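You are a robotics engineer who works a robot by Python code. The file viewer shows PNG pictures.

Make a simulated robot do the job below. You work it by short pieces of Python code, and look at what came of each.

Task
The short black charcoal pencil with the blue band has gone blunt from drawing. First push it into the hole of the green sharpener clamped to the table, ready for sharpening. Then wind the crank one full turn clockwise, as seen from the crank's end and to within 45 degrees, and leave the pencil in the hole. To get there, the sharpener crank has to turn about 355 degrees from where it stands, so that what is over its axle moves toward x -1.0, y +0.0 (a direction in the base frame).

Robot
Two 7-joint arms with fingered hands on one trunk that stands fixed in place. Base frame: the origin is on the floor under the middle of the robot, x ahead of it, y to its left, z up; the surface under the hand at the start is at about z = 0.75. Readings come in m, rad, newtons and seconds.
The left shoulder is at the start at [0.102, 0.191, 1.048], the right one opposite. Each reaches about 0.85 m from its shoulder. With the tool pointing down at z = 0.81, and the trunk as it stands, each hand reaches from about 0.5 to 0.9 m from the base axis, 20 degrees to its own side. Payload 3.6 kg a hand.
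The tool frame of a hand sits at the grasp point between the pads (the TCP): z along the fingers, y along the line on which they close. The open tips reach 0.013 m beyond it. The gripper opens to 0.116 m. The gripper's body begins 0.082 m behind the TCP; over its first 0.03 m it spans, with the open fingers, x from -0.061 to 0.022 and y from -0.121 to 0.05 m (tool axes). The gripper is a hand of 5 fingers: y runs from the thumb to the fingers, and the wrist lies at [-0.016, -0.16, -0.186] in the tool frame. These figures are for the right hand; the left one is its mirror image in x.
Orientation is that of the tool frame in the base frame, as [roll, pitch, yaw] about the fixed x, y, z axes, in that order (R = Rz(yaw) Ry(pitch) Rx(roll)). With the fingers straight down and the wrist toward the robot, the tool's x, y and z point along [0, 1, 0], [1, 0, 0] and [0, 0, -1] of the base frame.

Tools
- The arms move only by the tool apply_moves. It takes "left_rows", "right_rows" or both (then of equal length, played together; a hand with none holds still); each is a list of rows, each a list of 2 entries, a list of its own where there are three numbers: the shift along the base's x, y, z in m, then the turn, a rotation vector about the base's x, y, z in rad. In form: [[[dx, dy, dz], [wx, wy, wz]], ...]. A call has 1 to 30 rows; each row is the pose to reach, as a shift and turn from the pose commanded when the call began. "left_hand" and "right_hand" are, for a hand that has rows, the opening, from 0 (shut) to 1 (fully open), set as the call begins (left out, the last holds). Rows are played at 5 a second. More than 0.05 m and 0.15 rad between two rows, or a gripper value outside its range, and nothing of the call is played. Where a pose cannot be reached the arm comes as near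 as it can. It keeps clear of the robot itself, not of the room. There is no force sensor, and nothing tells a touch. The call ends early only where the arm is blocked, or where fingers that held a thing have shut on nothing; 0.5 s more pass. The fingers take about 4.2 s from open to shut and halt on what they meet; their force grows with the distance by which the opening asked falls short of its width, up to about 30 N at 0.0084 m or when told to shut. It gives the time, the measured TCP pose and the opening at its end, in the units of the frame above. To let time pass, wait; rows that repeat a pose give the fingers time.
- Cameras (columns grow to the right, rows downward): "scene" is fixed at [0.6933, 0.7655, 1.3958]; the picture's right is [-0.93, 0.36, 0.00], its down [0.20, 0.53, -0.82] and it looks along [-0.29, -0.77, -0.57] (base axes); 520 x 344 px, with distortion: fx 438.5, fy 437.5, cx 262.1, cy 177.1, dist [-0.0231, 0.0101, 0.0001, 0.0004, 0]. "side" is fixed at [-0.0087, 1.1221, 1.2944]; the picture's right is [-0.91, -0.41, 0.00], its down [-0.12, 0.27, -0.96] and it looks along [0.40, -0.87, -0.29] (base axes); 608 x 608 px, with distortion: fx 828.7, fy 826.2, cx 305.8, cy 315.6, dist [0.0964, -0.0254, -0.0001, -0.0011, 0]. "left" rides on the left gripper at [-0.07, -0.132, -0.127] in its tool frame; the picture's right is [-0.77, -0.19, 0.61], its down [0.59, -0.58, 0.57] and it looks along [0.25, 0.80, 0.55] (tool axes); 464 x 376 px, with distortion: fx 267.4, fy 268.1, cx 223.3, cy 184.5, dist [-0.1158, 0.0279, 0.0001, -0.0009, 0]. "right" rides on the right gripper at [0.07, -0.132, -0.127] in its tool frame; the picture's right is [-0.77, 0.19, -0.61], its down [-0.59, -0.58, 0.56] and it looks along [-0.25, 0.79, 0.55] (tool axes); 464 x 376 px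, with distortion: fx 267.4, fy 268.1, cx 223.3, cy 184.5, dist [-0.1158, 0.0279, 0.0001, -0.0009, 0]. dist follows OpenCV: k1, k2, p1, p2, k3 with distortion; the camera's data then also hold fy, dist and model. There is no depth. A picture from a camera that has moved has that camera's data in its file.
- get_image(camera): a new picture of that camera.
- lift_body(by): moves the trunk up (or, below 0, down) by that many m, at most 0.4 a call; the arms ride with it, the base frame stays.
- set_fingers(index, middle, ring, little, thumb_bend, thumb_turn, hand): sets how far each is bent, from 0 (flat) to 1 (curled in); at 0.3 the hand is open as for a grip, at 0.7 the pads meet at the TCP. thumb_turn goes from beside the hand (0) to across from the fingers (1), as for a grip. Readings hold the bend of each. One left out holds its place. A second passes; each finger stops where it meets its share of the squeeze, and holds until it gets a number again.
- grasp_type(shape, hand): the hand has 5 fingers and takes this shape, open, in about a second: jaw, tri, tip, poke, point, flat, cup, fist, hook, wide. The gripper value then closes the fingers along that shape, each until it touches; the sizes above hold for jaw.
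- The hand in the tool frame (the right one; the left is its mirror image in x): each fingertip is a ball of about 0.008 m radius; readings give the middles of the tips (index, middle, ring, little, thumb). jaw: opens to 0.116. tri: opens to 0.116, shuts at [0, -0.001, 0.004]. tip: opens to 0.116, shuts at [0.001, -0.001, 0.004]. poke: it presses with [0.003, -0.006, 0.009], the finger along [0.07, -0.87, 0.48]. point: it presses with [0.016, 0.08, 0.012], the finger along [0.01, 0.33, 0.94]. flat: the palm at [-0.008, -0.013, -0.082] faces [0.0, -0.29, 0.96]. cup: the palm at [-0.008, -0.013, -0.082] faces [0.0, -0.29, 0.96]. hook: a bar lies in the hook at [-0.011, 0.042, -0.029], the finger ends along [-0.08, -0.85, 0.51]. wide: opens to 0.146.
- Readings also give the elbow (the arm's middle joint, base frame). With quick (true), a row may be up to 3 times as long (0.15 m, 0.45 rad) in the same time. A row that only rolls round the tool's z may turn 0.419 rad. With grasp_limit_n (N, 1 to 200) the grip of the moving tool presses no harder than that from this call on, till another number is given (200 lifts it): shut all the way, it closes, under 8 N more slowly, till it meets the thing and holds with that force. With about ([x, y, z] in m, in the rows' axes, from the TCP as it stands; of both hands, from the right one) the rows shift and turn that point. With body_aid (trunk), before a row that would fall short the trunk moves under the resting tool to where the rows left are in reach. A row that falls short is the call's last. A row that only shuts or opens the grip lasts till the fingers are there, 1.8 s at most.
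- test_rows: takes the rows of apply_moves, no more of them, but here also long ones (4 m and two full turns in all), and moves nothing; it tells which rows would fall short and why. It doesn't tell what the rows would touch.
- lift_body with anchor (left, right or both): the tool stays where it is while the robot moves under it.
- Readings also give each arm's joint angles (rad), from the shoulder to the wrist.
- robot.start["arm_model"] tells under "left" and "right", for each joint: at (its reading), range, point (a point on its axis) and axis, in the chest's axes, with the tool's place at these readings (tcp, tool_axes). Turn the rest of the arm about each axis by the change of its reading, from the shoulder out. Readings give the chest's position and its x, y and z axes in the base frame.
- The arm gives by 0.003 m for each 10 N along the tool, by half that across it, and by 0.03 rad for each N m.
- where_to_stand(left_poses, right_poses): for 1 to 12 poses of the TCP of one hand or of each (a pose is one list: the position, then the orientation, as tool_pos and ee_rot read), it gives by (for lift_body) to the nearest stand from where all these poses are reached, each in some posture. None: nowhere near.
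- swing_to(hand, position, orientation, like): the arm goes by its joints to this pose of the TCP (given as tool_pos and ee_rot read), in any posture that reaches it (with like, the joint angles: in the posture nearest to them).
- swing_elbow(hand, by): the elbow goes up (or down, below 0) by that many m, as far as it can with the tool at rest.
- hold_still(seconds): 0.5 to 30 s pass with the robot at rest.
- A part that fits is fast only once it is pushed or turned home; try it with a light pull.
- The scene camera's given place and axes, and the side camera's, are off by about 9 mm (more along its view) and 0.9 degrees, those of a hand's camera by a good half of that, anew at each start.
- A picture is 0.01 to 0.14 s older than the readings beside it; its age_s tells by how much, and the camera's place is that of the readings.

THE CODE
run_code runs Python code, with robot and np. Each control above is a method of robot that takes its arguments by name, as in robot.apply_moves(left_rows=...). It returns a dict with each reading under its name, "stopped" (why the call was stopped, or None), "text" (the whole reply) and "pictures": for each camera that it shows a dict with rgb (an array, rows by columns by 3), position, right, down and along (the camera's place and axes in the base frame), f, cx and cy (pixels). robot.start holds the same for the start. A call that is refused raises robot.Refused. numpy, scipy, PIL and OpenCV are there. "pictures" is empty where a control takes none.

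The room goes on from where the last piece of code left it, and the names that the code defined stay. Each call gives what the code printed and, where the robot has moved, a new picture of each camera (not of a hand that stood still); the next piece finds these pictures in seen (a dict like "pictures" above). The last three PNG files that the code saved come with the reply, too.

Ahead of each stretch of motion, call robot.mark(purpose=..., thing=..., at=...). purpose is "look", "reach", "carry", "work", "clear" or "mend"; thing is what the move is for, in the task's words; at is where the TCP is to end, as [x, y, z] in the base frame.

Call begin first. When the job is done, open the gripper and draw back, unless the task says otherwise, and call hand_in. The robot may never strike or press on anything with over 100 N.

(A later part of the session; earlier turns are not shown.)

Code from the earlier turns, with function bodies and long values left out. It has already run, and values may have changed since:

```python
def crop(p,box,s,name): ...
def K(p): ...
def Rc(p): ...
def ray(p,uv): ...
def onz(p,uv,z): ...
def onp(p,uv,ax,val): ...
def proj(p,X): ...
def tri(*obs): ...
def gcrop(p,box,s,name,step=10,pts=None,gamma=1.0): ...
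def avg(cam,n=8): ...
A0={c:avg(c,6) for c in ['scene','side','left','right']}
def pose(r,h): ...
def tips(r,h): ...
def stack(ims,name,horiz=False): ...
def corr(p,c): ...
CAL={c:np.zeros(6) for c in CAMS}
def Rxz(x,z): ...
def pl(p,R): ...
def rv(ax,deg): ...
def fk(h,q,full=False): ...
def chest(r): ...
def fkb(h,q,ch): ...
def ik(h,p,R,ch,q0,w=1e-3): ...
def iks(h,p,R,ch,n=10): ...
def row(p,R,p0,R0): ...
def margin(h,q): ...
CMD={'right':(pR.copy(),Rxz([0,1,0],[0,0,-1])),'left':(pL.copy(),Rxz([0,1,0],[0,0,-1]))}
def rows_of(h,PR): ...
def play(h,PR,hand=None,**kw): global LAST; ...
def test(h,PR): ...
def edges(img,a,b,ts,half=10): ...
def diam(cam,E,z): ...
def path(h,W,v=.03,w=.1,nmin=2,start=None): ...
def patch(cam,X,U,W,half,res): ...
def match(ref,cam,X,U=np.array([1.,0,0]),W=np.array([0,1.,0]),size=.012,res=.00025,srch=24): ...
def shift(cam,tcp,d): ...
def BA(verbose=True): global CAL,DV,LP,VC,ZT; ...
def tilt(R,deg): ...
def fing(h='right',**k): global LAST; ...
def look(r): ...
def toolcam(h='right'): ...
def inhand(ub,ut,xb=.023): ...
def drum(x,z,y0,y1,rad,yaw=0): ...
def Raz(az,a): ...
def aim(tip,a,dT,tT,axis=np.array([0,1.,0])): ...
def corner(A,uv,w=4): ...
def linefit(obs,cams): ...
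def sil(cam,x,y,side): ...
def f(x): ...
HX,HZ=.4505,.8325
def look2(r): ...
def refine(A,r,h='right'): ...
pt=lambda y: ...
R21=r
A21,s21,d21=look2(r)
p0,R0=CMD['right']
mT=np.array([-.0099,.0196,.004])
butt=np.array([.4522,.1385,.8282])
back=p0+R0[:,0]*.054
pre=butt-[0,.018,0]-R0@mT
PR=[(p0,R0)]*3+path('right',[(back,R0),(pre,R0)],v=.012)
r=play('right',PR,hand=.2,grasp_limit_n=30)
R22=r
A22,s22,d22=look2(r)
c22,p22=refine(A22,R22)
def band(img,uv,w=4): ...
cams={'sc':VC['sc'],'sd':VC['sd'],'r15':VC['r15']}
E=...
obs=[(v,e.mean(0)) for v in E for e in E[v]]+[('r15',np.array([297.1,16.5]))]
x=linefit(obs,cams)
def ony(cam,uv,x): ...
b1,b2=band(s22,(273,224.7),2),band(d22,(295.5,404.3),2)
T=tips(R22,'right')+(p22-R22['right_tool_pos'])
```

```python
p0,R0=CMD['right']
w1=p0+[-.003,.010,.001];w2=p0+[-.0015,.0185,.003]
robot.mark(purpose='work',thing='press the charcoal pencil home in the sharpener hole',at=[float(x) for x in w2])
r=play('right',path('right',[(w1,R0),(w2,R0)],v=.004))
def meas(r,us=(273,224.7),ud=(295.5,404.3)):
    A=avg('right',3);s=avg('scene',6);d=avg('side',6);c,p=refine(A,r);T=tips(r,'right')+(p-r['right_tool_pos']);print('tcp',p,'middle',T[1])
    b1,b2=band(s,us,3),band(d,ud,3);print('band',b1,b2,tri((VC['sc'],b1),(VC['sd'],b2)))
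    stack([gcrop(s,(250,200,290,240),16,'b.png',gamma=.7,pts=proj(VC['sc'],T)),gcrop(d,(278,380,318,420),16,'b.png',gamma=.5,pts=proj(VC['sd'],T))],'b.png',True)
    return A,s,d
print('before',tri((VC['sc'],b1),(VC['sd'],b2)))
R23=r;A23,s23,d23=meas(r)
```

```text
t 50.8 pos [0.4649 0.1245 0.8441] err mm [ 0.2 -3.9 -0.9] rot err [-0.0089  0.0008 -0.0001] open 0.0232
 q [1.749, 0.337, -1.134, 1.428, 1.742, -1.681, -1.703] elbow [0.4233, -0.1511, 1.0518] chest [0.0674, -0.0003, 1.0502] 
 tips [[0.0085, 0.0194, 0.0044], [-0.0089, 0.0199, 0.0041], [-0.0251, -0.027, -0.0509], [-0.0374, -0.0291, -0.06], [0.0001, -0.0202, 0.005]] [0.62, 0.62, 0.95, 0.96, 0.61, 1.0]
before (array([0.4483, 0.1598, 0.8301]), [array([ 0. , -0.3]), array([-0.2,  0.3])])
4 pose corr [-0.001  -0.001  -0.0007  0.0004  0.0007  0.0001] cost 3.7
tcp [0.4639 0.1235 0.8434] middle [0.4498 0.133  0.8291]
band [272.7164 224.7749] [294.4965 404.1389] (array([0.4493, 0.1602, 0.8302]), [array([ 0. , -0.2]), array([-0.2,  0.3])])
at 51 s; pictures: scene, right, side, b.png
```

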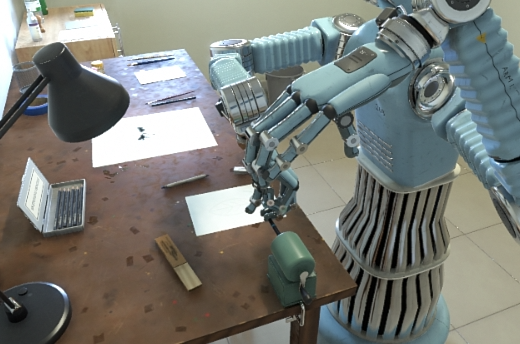

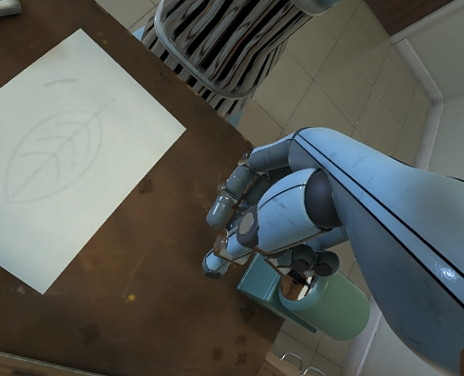

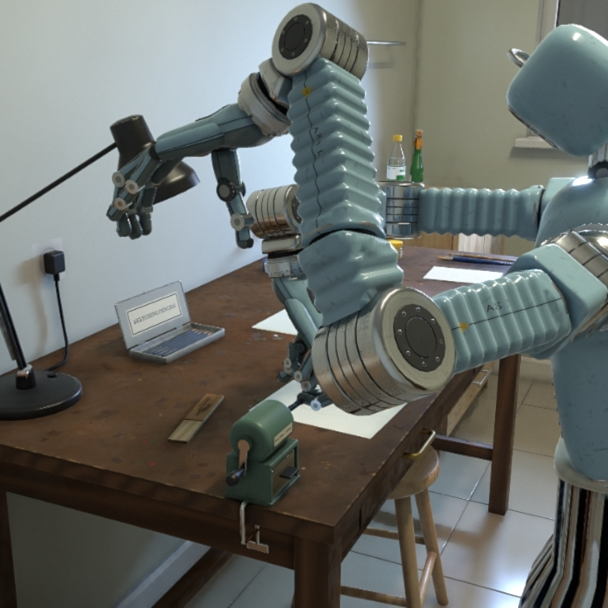

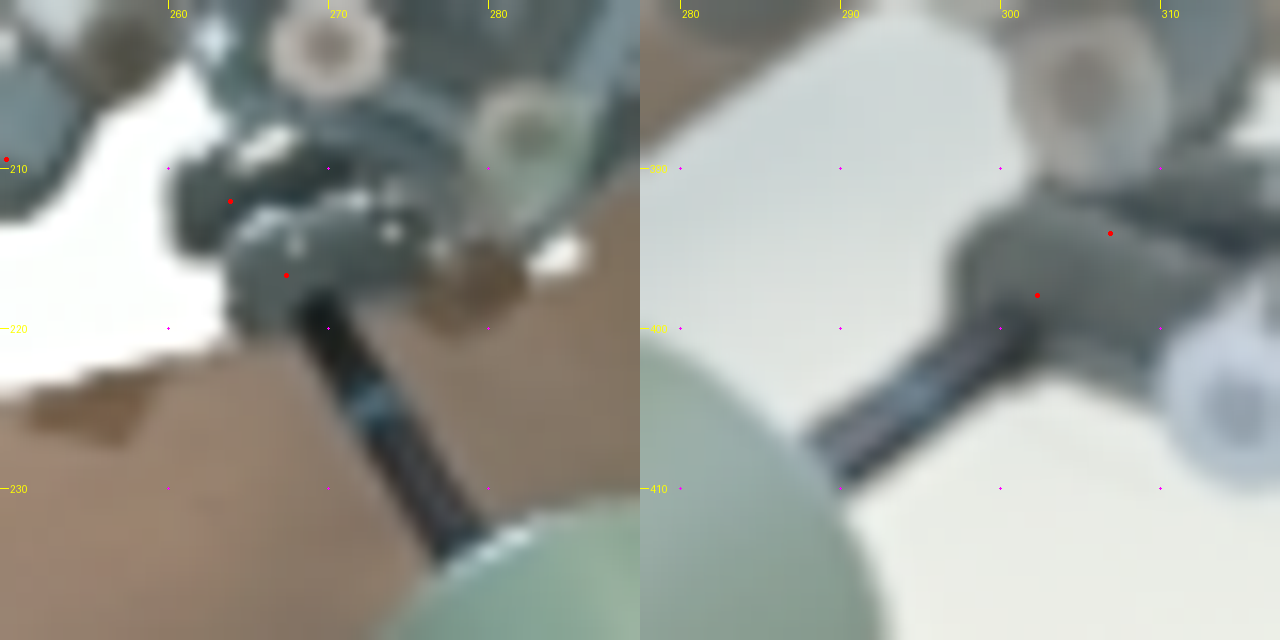

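```python
t=np.linspace(0,2*np.pi,40)
def sph(cam,X,rad):
    w=X-cam['position'];w/=np.linalg.norm(w);a=np.cross(w,[0,0,1]);a/=np.linalg.norm(a);b=np.cross(w,a)
    return proj(cam,X+rad*(np.outer(np.cos(t),a)+np.outer(np.sin(t),b)))
KB=LP['knob'];print(KB,LP['hub'],np.hypot(KB[0]-.4503,KB[2]-HZ),np.degrees(np.arctan2(KB[0]-.4503,HZ-KB[2])))
stack([gcrop(s23,(292,265,322,310),14,'a.png',gamma=.5,pts=sph(VC['sc'],KB,.008)),gcrop(d23,(218,432,256,492),11,'a.png',gamma=.5,pts=sph(VC['sd'],KB,.008)),gcrop(A0['left'],(368,320,412,362),12,'a.png',gamma=.5,pts=sph(VC['l0'],KB,.008))],'a.png',True)
fT=np.array([-.01,.33,.94]);fT/=np.linalg.norm(fT);cTl=np.array([-.016,.08,.012])-.008*fT
def RK(b):
    y=np.array([np.cos(np.radians(b)),0,np.sin(np.radians(b))]);z=np.array([0,-1.,0]);B=np.array([np.cross(y,z),y,z]).T
    y2=np.array([0,1.,0]);y2-=fT*(y2@fT);y2/=np.linalg.norm(y2);F=np.array([np.cross(y2,fT),y2,fT]).T
    return B@F.T
def fp(deg,y=.320,Rf=.037): return np.array([.4503+Rf*np.sin(np.radians(deg)),y,HZ-Rf*np.cos(np.radians(deg))])
for b in(10,-10,-30,-50,-70):
    R=RK(b);W=[(fp(-40,.37)-R@cTl,R)]+[(fp(a)-R@cTl,R) for a in np.arange(-40,341,20)]+[(fp(330,.42)-R@cTl,R)]
    print(b,robot.test_rows(left_rows=rows_of('left',W))['text'].split('\n')[0],W[0][0],'wrist',W[0][0]+R@[.016,-.16,-.186])
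p0,R0=CMD['right']
print(robot.test_rows(right_rows=rows_of('right',[(p0+[0,-.03,0],R0),([.48,-.03,.90],Raz(160,28))]))['text'])
```

```text
[0.453  0.3269 0.7967] [0.4507 0.3035 0.8331] 0.03590340328089888 4.323123580182384
10 left hand would fall short: row 22 (row 22: joint 6 at its end (1 is at the shoulder); short by 0.007 m and 0.0 rad; another posture of the arm reaches the last pose; with body_aid the robot looks for a place from which the rows are in reach) [0.3589 0.4    0.7761] wrist [0.2734 0.6286 0.7468]
-10 every row is in reach [0.3534 0.4    0.8009] wrist [0.263  0.6286 0.8026]
-30 every row is in reach [0.3567 0.4    0.8261] wrist [0.2723 0.6286 0.8586]
-50 every row is in reach [0.3684 0.4    0.8487] wrist [0.3003 0.6286 0.9081]
-70 every row is in reach [0.3872 0.4    0.8659] wrist [0.3434 0.6286 0.945 ]
every row is in reach
right fingertips at the last pose, as now bent (base frame): [[0.463, -0.034, 0.887], [0.468, -0.016, 0.887], [0.488, -0.007, 0.958], [0.49, 0.005, 0.967], [0.498, -0.037, 0.905]]
at 51 s; pictures: scene, side, a.png
```

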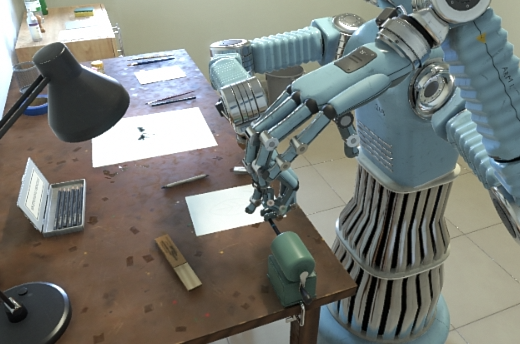

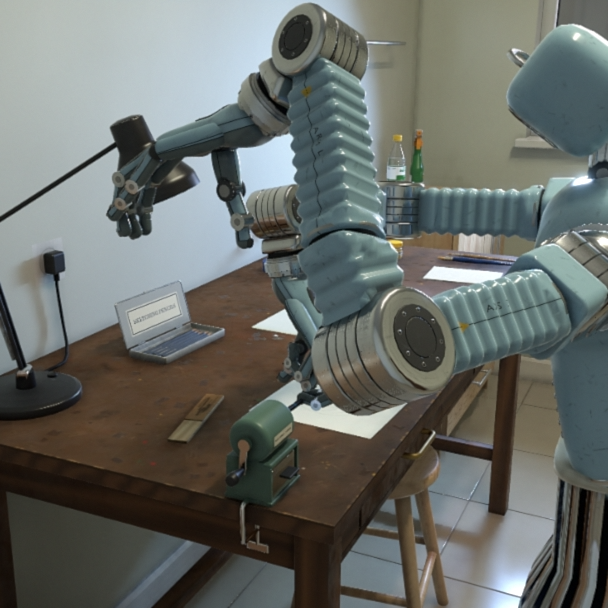

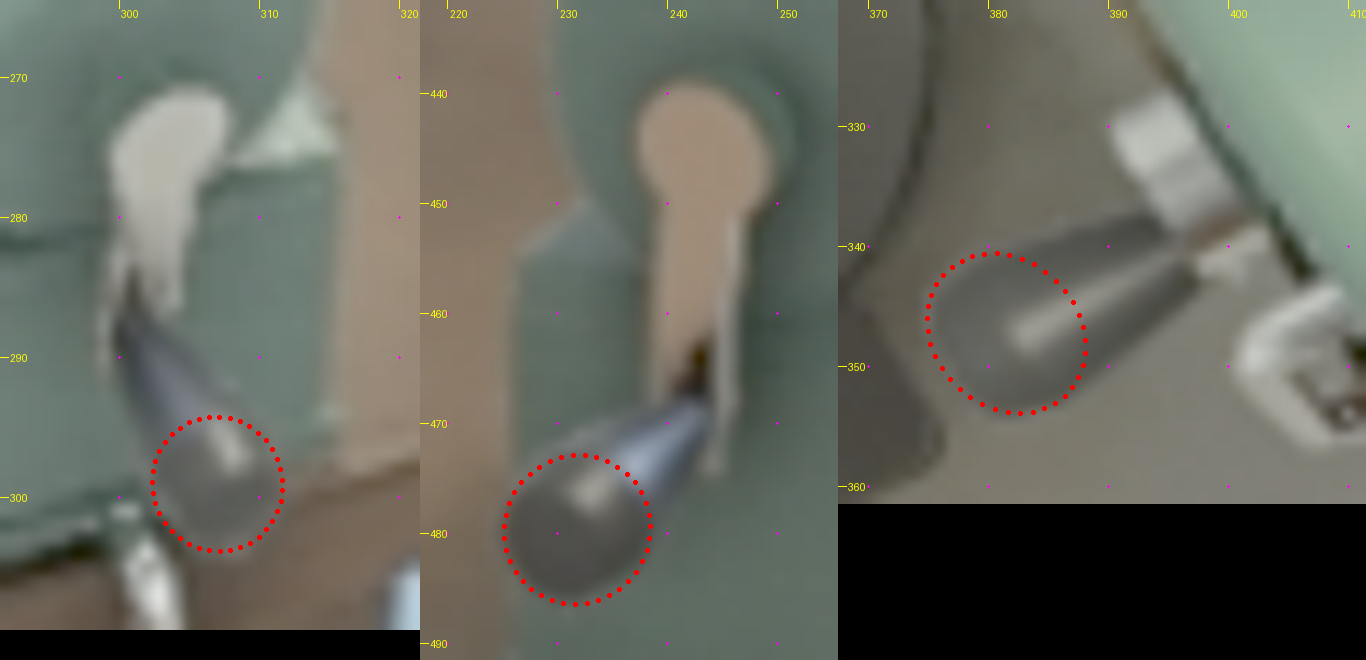

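```python
for z in(.55,.6,.65,.7,.75,.8):
    print(z,'r15',onz(VC['r15'],(353,39),z),onz(VC['r15'],(441,151),z),'l0',onz(VC['l0'],(186,360),z),onz(VC['l0'],(182,300),z))
print(tri((VC['r15'],(389.3,34.3)),(VC['l0'],(78,361))))
```

```text
0.55 r15 [0.6685 1.9855 0.55  ] [1.8364 2.049  0.55  ] l0 [0.6951 0.8858 0.55  ] [0.9035 0.8792 0.55  ]
0.6 r15 [0.6486 1.7109 0.6   ] [1.6755 1.7668 0.6   ] l0 [0.6702 0.8413 0.6   ] [0.8633 0.8352 0.6   ]
0.65 r15 [0.6286 1.4363 0.65  ] [1.5146 1.4846 0.65  ] l0 [0.6454 0.7968 0.65  ] [0.8231 0.7911 0.65  ]
0.7 r15 [0.6087 1.1618 0.7   ] [1.3537 1.2023 0.7   ] l0 [0.6206 0.7523 0.7   ] [0.7829 0.7471 0.7   ]
0.75 r15 [0.5888 0.8872 0.75  ] [1.1928 0.9201 0.75  ] l0 [0.5957 0.7078 0.75  ] [0.7427 0.7031 0.75  ]
0.8 r15 [0.5689 0.6127 0.8   ] [1.0319 0.6379 0.8   ] l0 [0.5709 0.6633 0.8   ] [0.7025 0.6591 0.8   ]
(array([0.6776, 1.0023, 0.84  ]), [array([0.3, 0.1]), array([0.1, 0.4])])
at 51 s; pictures: none, as the robot has not moved
```

```python
p0,R0=CMD['right'];out=np.array([.48,-.03,.90])
robot.mark(purpose='clear',thing='charcoal pencil in the sharpener',at=[float(x) for x in out])
r=play('right',path('right',[(p0+[0,-.03,0],R0),(out,Raz(160,28))],v=.03))
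s24=avg('scene',6);d24=avg('side',6);b1,b2=band(s24,(273,224.7),3),band(d24,(295,404.3),3);print('band',b1,b2,tri((VC['sc'],b1),(VC['sd'],b2)))
RKn=RK(-30);pre=fp(-42,.352)-RKn@cTl
PR=path('left',[(fp(-42,.385)+[0,0,.04]-RKn@cTl,RKn),(pre,RKn)],v=.035,w=.11)
print(np.array([p+R@cTl for p,R in PR])[::2]);t=robot.test_rows(left_rows=rows_of('left',PR))['text'].split('\n')[0];print(t)
if t.startswith('every'):
    robot.mark(purpose='reach',thing='sharpener crank',at=[float(x) for x in fp(-42)-RKn@cTl])
    r=robot.grasp_type(shape='point',hand='left')
    r=play('left',PR)
def look3(r):
    A=avg('left',3);s=avg('scene',4);d=avg('side',4);T=tips(r,'left');print(T);c=corr(A,CAL['left']);P=np.vstack([T[0],KB])
    gcrop(A,(130,90,370,290),5,'a.png',gamma=.7,pts=proj(c,P),step=20)
    stack([gcrop(s,(255,205,375,344),6,'b.png',gamma=.7,pts=proj(VC['sc'],P),step=20),gcrop(d,(185,385,325,550),5,'b.png',gamma=.6,pts=proj(VC['sd'],P),step=20)],'b.png',True)
    return A,s,d
R25=r;A25,s25,d25=look3(r)
```

```text
t 52.8 pos [ 0.4785 -0.0289  0.9004] err mm [-1.5  1.1  0.4] rot err [ 0.0074  0.0027 -0.0021] open 0.0231
 q [1.663, 0.759, -1.004, 1.607, 1.951, -1.799, -1.504] elbow [0.4066, -0.2869, 1.0694] chest [0.0665, -0.0008, 1.0499] 
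 tips [[0.0085, 0.0194, 0.0044], [-0.0089, 0.019, 0.0042], [-0.0251, -0.027, -0.0509], [-0.0374, -0.0291, -0.06], [0.0005, -0.0205, 0.0051]] [0.62, 0.62, 0.95, 0.96, 0.61, 1.0]
band [272.5541 224.9045] [294.5361 404.4827] (array([0.4494, 0.1598, 0.8295]), [array([ 0. , -0.2]), array([-0.2,  0.3])])
[[0.5577 0.3401 1.0983]
 [0.534  0.3567 1.0855]
 [0.5082 0.3716 1.0642]
 [0.4856 0.3816 1.0373]
 [0.4664 0.3876 1.006 ]
 [0.4506 0.3902 0.971 ]
 [0.4385 0.3902 0.9335]
 [0.4302 0.3885 0.8942]
 [0.4259 0.3857 0.8541]
 [0.4255 0.3608 0.8142]]
every row is in reach
t 58.9 pos [0.3554 0.3792 0.8245] err mm [-0.3 -2.8 -2.5] rot err [-0.0054 -0.0033 -0.0007] open 0.0
 q [-0.079, 0.815, 0.667, 1.415, 2.166, -1.735, 0.522] elbow [0.042, 0.4324, 0.8481] chest [0.0679, -0.0002, 1.0487] 
 tips [[-0.0154, 0.0772, 0.0051], [0.0103, -0.0267, -0.0538], [0.0255, -0.0308, -0.0598], [0.0377, -0.0329, -0.0668], [-0.0178, 0.0295, -0.0372]] [0.23, 1.0, 1.0, 1.0, 1.0, 0.88]
[[0.4247 0.3485 0.8026]
 [0.3442 0.4389 0.8194]
 [0.3351 0.446  0.8071]
 [0.3294 0.4534 0.7964]
 [0.3993 0.4043 0.8202]]
at 59 s; pictures: scene, right, left, side, a.png, b.png
```

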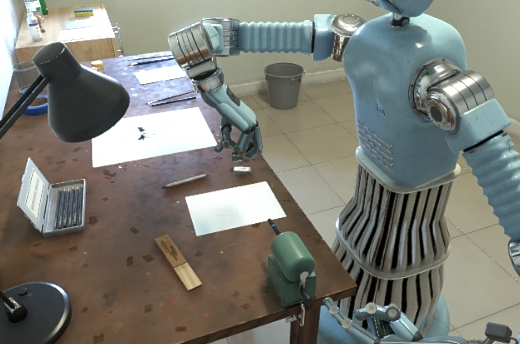

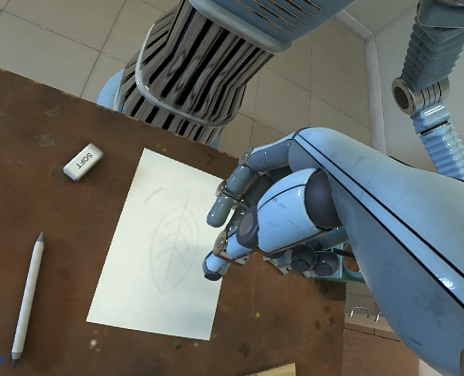

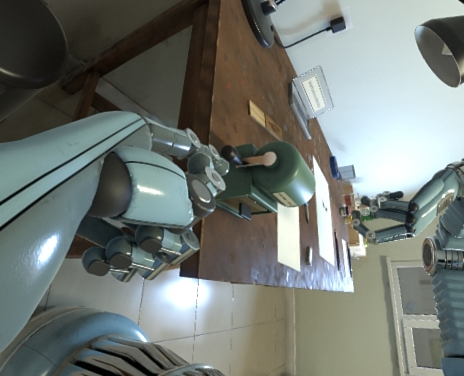

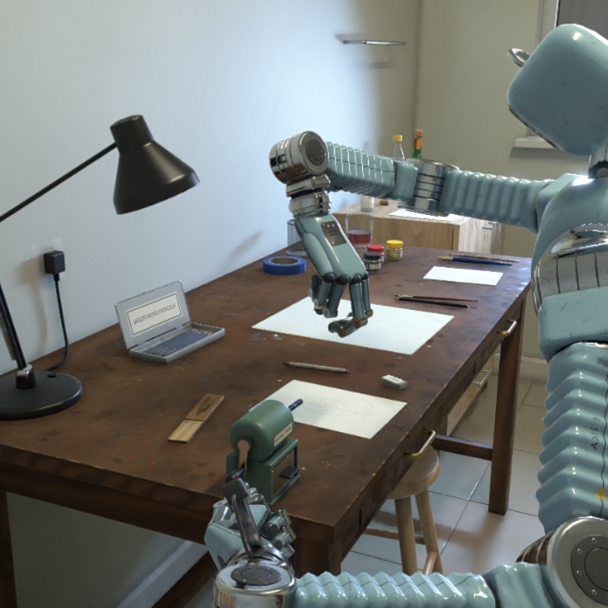

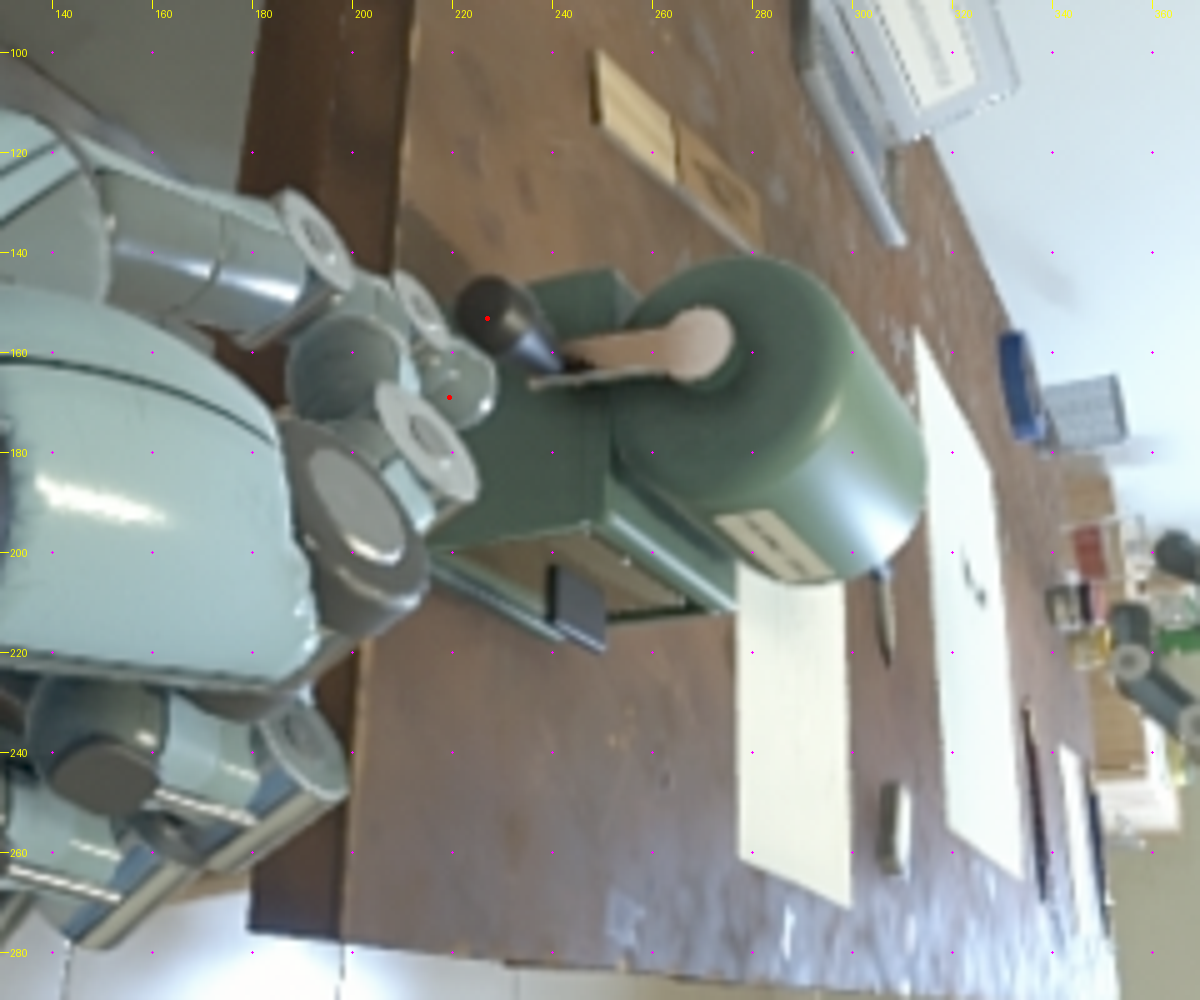

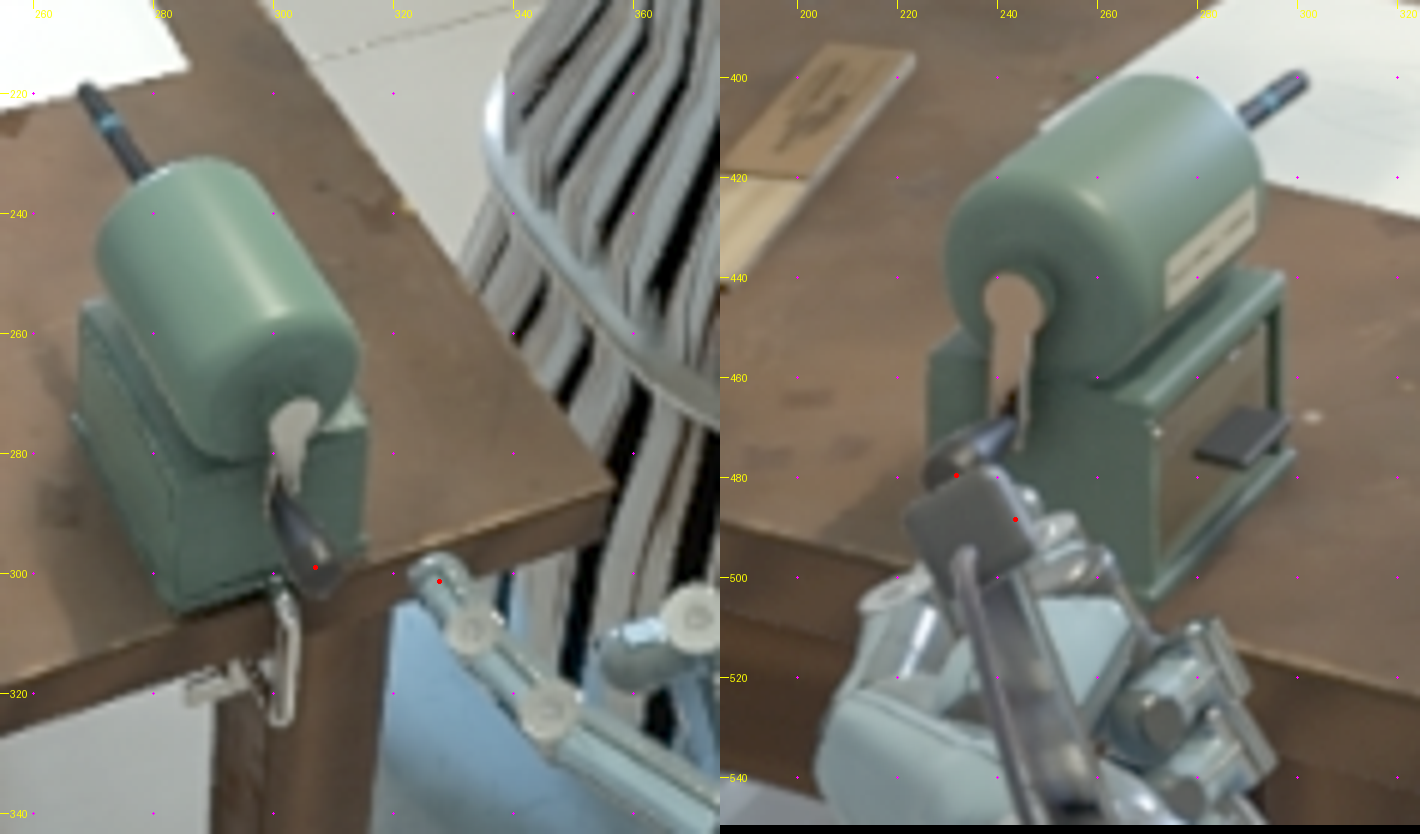

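```python
OFF=np.array([.0007,.0035,.0017])
def cp(a,y=.320): return (fp(a,y,.0375)+OFF-RKn@cTl,RKn)
PR=[cp(-42,.346),cp(-42,.337),cp(-41,.328),cp(-38,.322),cp(-32),cp(-25),cp(-18),cp(-10)]+[cp(a) for a in range(0,111,10)]+[cp(116)]
robot.mark(purpose='work',thing='wind the sharpener crank one full turn clockwise',at=[float(x) for x in cp(335.5)[0]])
r=play('left',PR)
def kn(a): return fp(a,.3269,.036)
KB=kn(140.5);R26=r;A26,s26,d26=look3(r);print(fp(116,.32,.0375))
```

```text
t 63.6 pos [0.4137 0.3516 0.873 ] err mm [-1.2 -1.9  0.4] rot err [-0.0039 -0.0033  0.0029] open 0.0
 q [0.049, 0.866, 0.614, 1.508, 2.157, -1.627, 0.703] elbow [0.0814, 0.4396, 0.8543] chest [0.0681, -0.0002, 1.0487] 
 tips [[-0.0157, 0.0783, 0.0037], [0.0103, -0.0267, -0.0538], [0.0255, -0.0308, -0.0598], [0.0377, -0.0329, -0.0668], [-0.0178, 0.0295, -0.0372]] [0.23, 1.0, 1.0, 1.0, 1.0, 0.88]
[[0.4846 0.3221 0.8506]
 [0.4023 0.4113 0.868 ]
 [0.3932 0.4184 0.8557]
 [0.3875 0.4257 0.845 ]
 [0.4575 0.3769 0.8688]]
[0.484  0.32   0.8489]
at 64 s; pictures: scene, left, side, a.png, b.png
```

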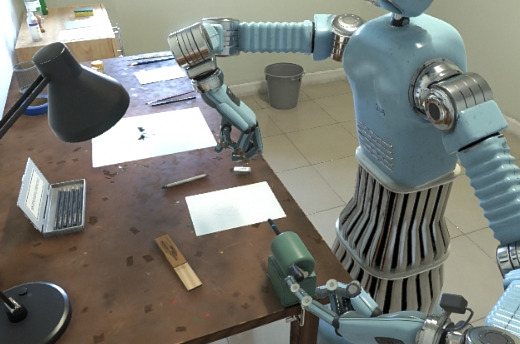

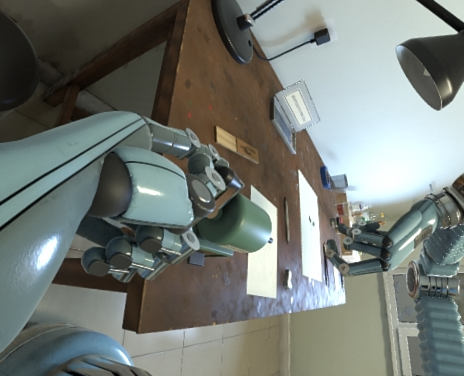

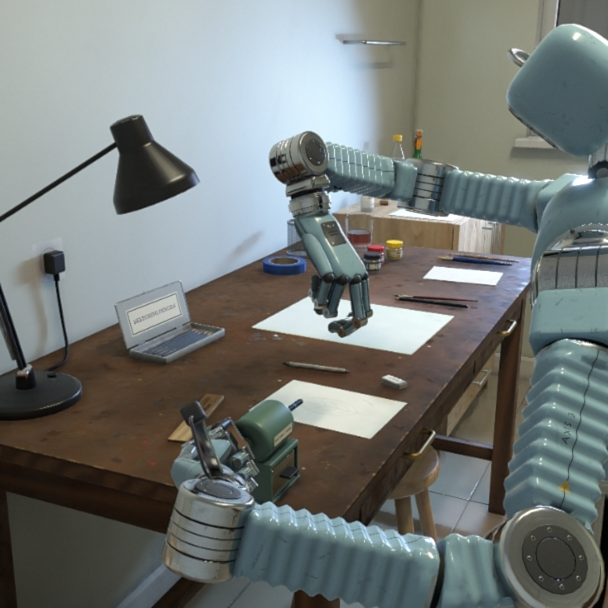

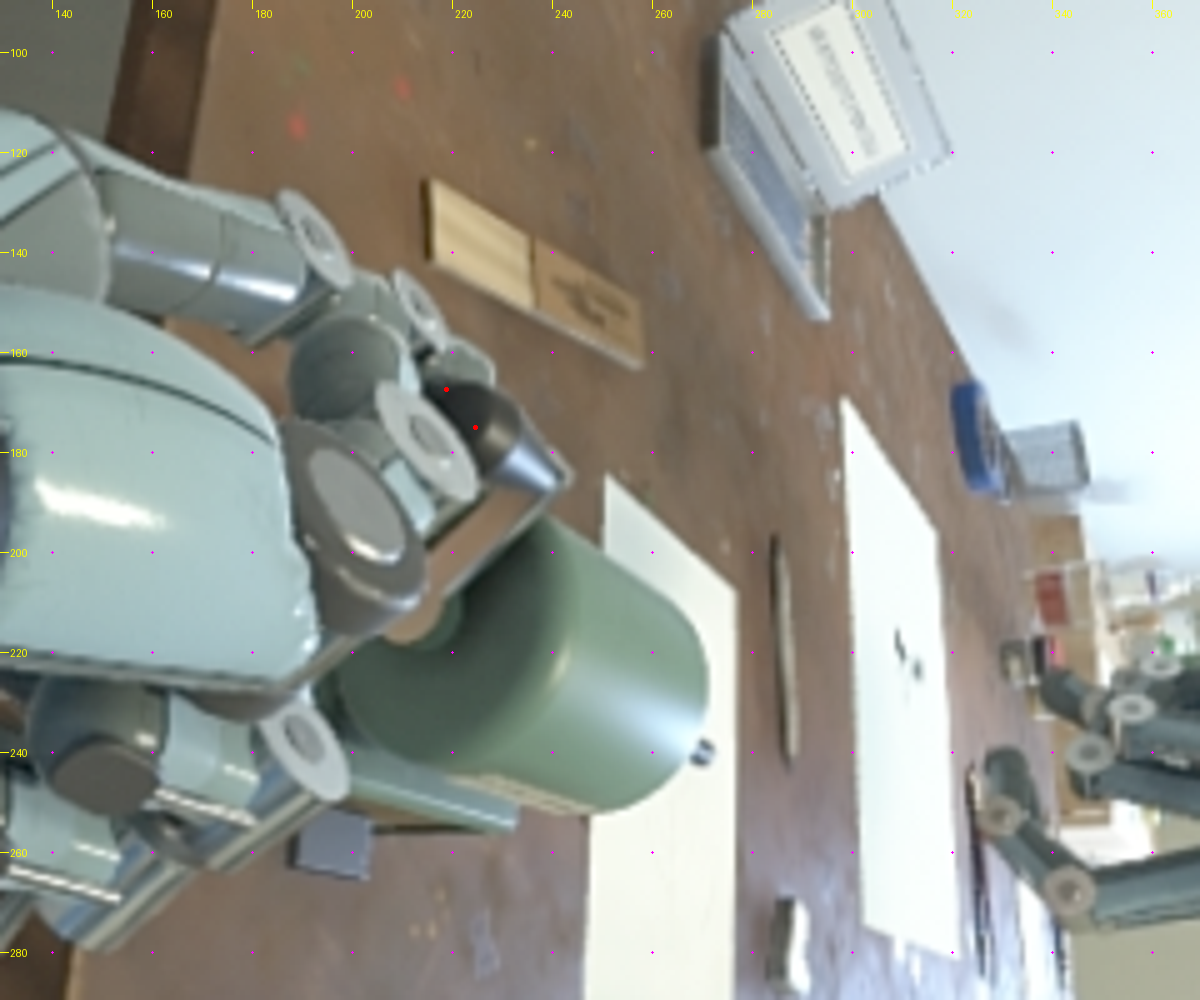

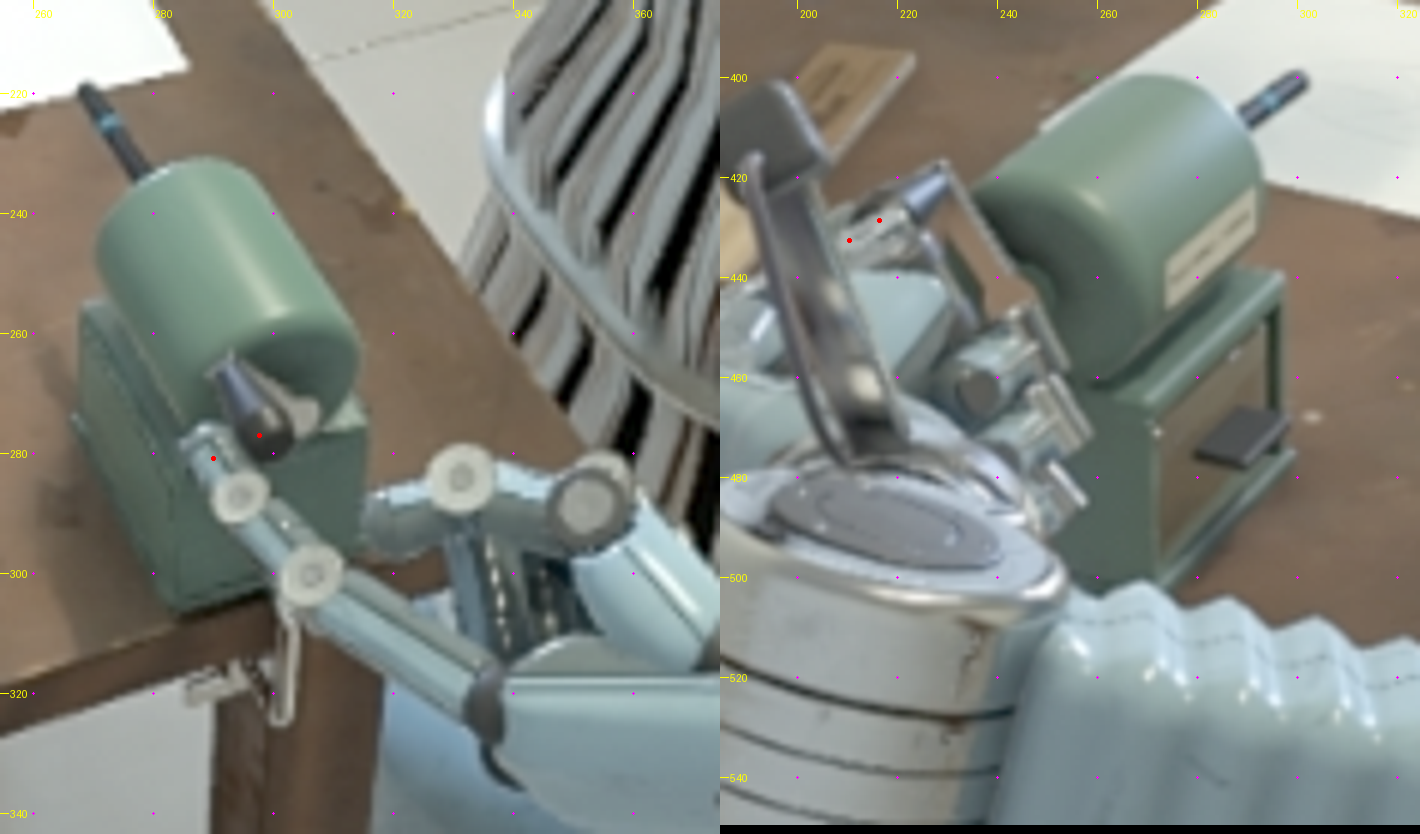

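```python
OFF=np.array([.0005,.0025,.001])
PR=[cp(a) for a in [122]+list(range(131,322,10))+[329,333,335]]
r=play('left',PR)
KB=kn(360);R27=r;A27,s27,d27=look3(r);print(fp(335,.32,.0375))
```

```text
t 68.9 pos [0.3632 0.3524 0.821 ] err mm [-1.9 -0.1 -0.5] rot err [-0.0048 -0.0023  0.0022] open 0.0
 q [-0.077, 0.756, 0.649, 1.52, 2.124, -1.681, 0.571] elbow [0.0407, 0.4177, 0.8326] chest [0.068, -0.0002, 1.0487] 
 tips [[-0.0166, 0.0767, 0.0034], [0.0103, -0.0267, -0.0538], [0.0255, -0.0308, -0.0598], [0.0377, -0.0329, -0.0668], [-0.0178, 0.0295, -0.0372]] [0.23, 1.0, 1.0, 1.0, 1.0, 0.88]
[[0.4332 0.3237 0.8001]
 [0.3519 0.4121 0.8159]
 [0.3427 0.4192 0.8037]
 [0.337  0.4265 0.7929]
 [0.407  0.3776 0.8167]]
[0.4345 0.32   0.7985]
at 69 s; pictures: scene, left, side, a.png, b.png
```

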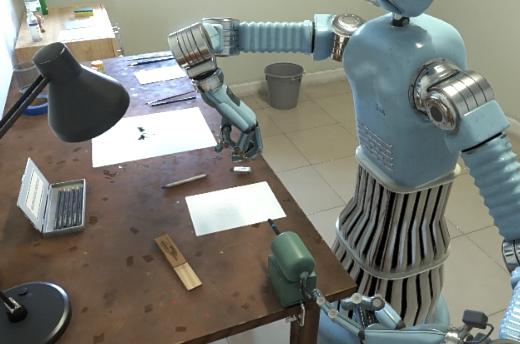

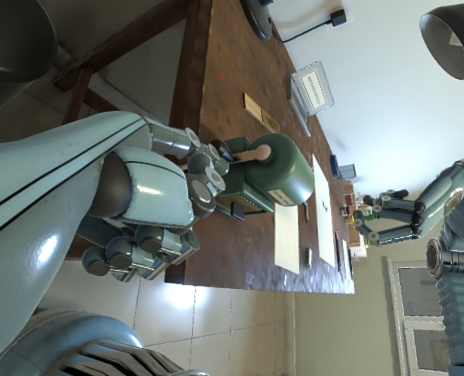

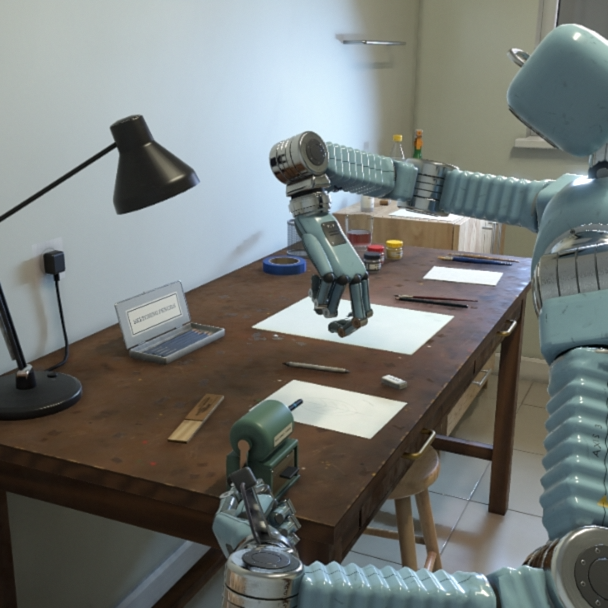

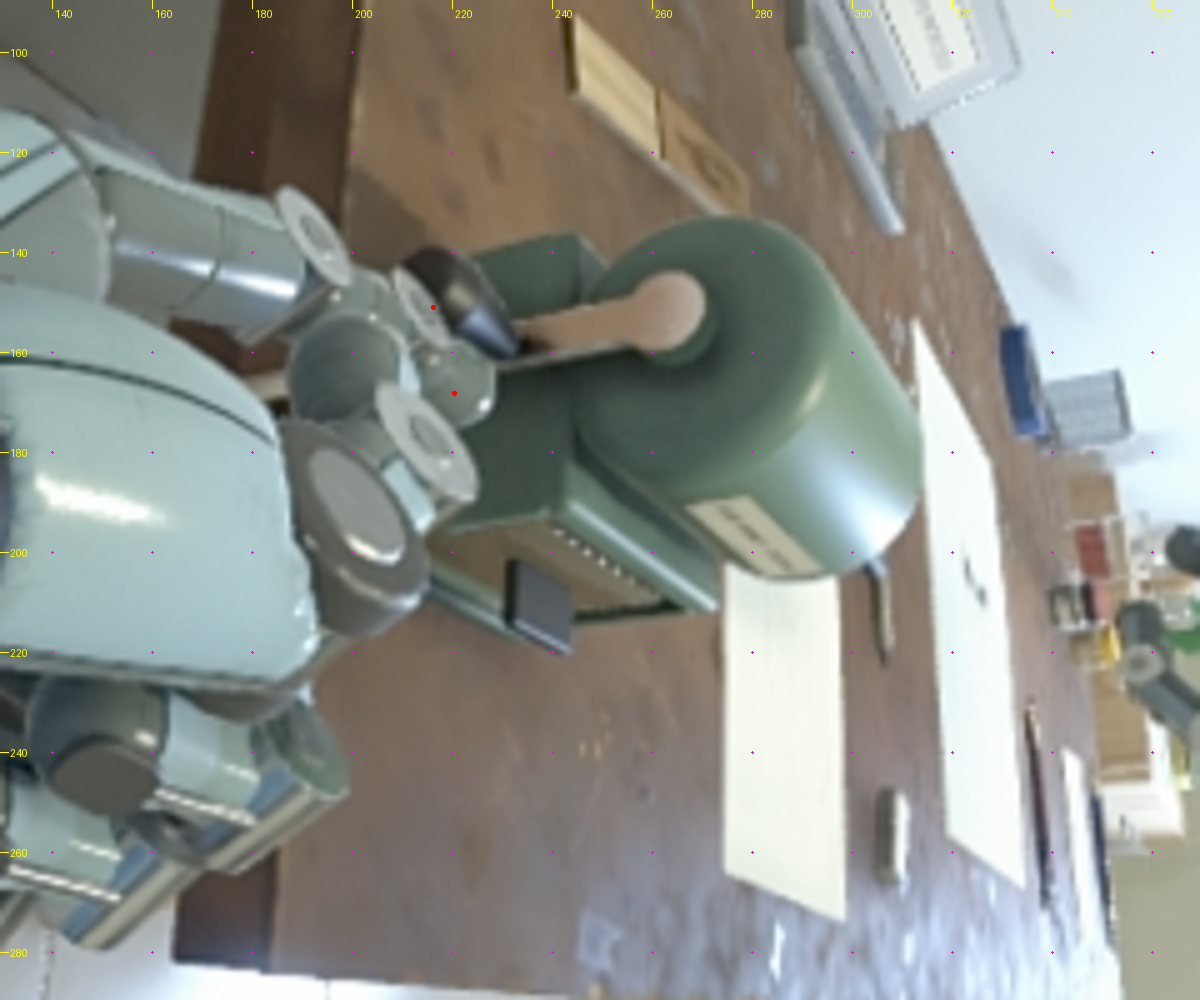

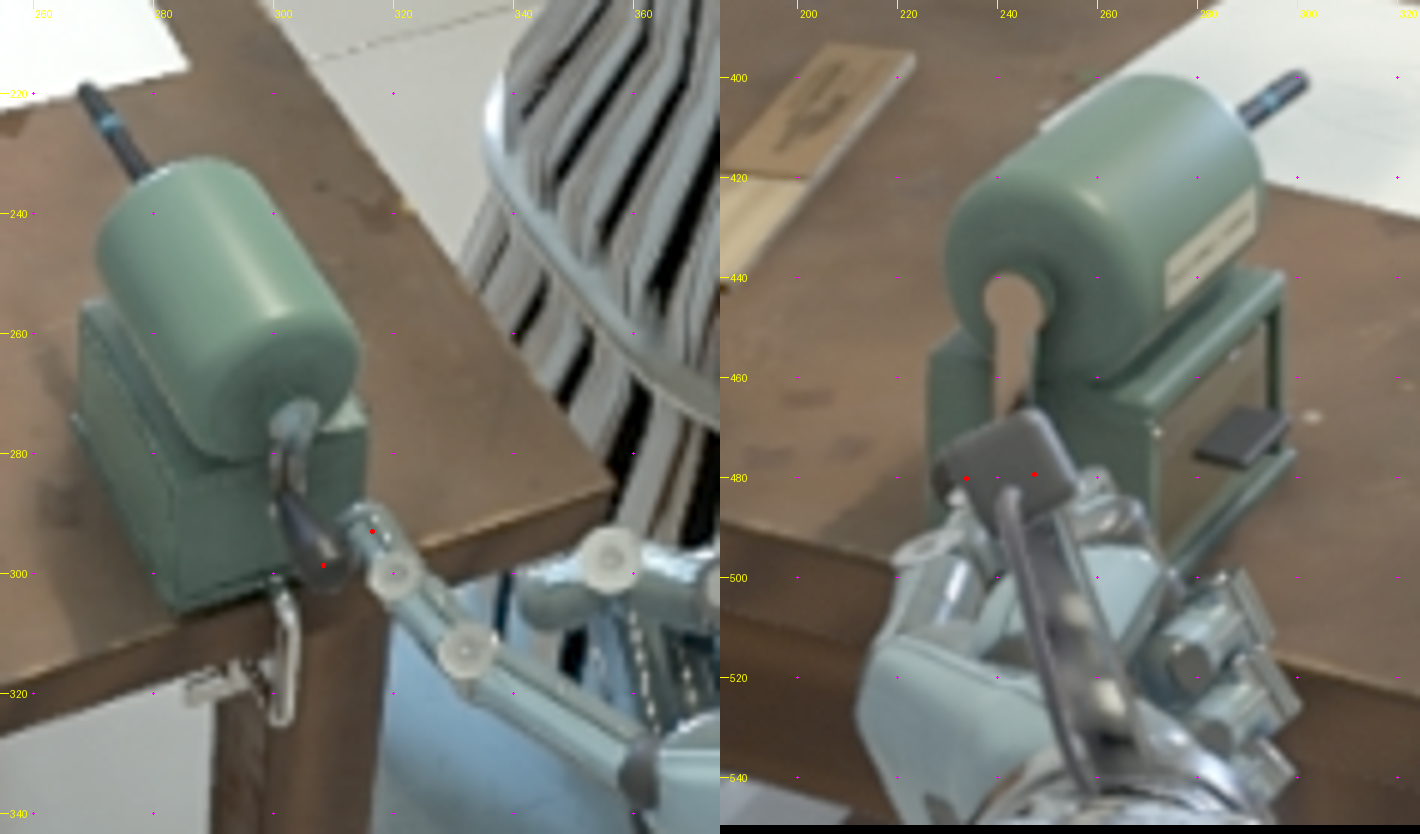

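```python
endp=np.array([.41,.42,.92])-RKn@cTl
PL_=path('left',[cp(320,.335),cp(315,.37),(endp,RKn)],v=.018)
t=robot.test_rows(left_rows=rows_of('left',PL_))['text'].split('\n')[0];print(t)
if t.startswith('every'):
    robot.mark(purpose='clear',thing='sharpener crank',at=[float(x) for x in endp])
    r=play('left',PL_,right_rows=[[[0,0,0],[0,0,0]]]*len(PL_),right_hand=1)
    r=robot.grasp_type(shape='jaw',hand='left');print(r['left_opening'],r['right_opening'])
sF=avg('scene',6);dF=avg('side',6)
b1,b2=band(sF,(273,224.7),3),band(dF,(295,404.3),3);print('band',b1,b2,tri((VC['sc'],b1),(VC['sd'],b2)))
stack([gcrop(A0['scene'],(0,30,380,344),2,'a.png',step=1000),gcrop(sF,(0,30,380,344),2,'a.png',step=1000)],'a.png',True)
gcrop(sF,(255,205,335,315),9,'b.png',gamma=.7,pts=proj(VC['sc'],[kn(a) for a in(315,360,405)]))
for uv0,uv1 in(((97.7,168),(92,166.5)),((220.5,142),(217.5,146))):
    print(onz(VC['sc'],corner(A0['scene'],uv0,3),ZT),onz(VC['sc'],corner(sF,uv1,3),ZT))
```

```text
every row is in reach
t 71.7 pos [0.3411 0.4496 0.942 ] err mm [ 0.9 -0.4  0. ] rot err [-0.0014 -0.0023  0.0013] open 0.1078
 q [-0.108, 1.084, 0.817, 1.255, 2.368, -1.868, 0.641] elbow [0.0524, 0.4788, 0.9194] chest [0.0679, -0.0002, 1.0488] 
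 tips [[-0.0166, 0.0767, 0.0034], [0.0103, -0.0267, -0.0538], [0.0255, -0.0308, -0.0598], [0.0377, -0.0329, -0.0668], [-0.0178, 0.0295, -0.0372]] [0.24, 1.0, 1.0, 1.0, 1.0, 0.88]
0.1057 0.1145
band [272.5396 224.9274] [294.5196 404.4372] (array([0.4494, 0.1598, 0.8295]), [array([ 0. , -0.2]), array([-0.2,  0.3])])
[ 0.7662 -0.3128  0.7494] [ 0.7808 -0.3241  0.7494]
[ 0.4192 -0.3229  0.7494] [ 0.4309 -0.3122  0.7494]
at 73 s; pictures: scene, right, left, side, a.png, b.png
```

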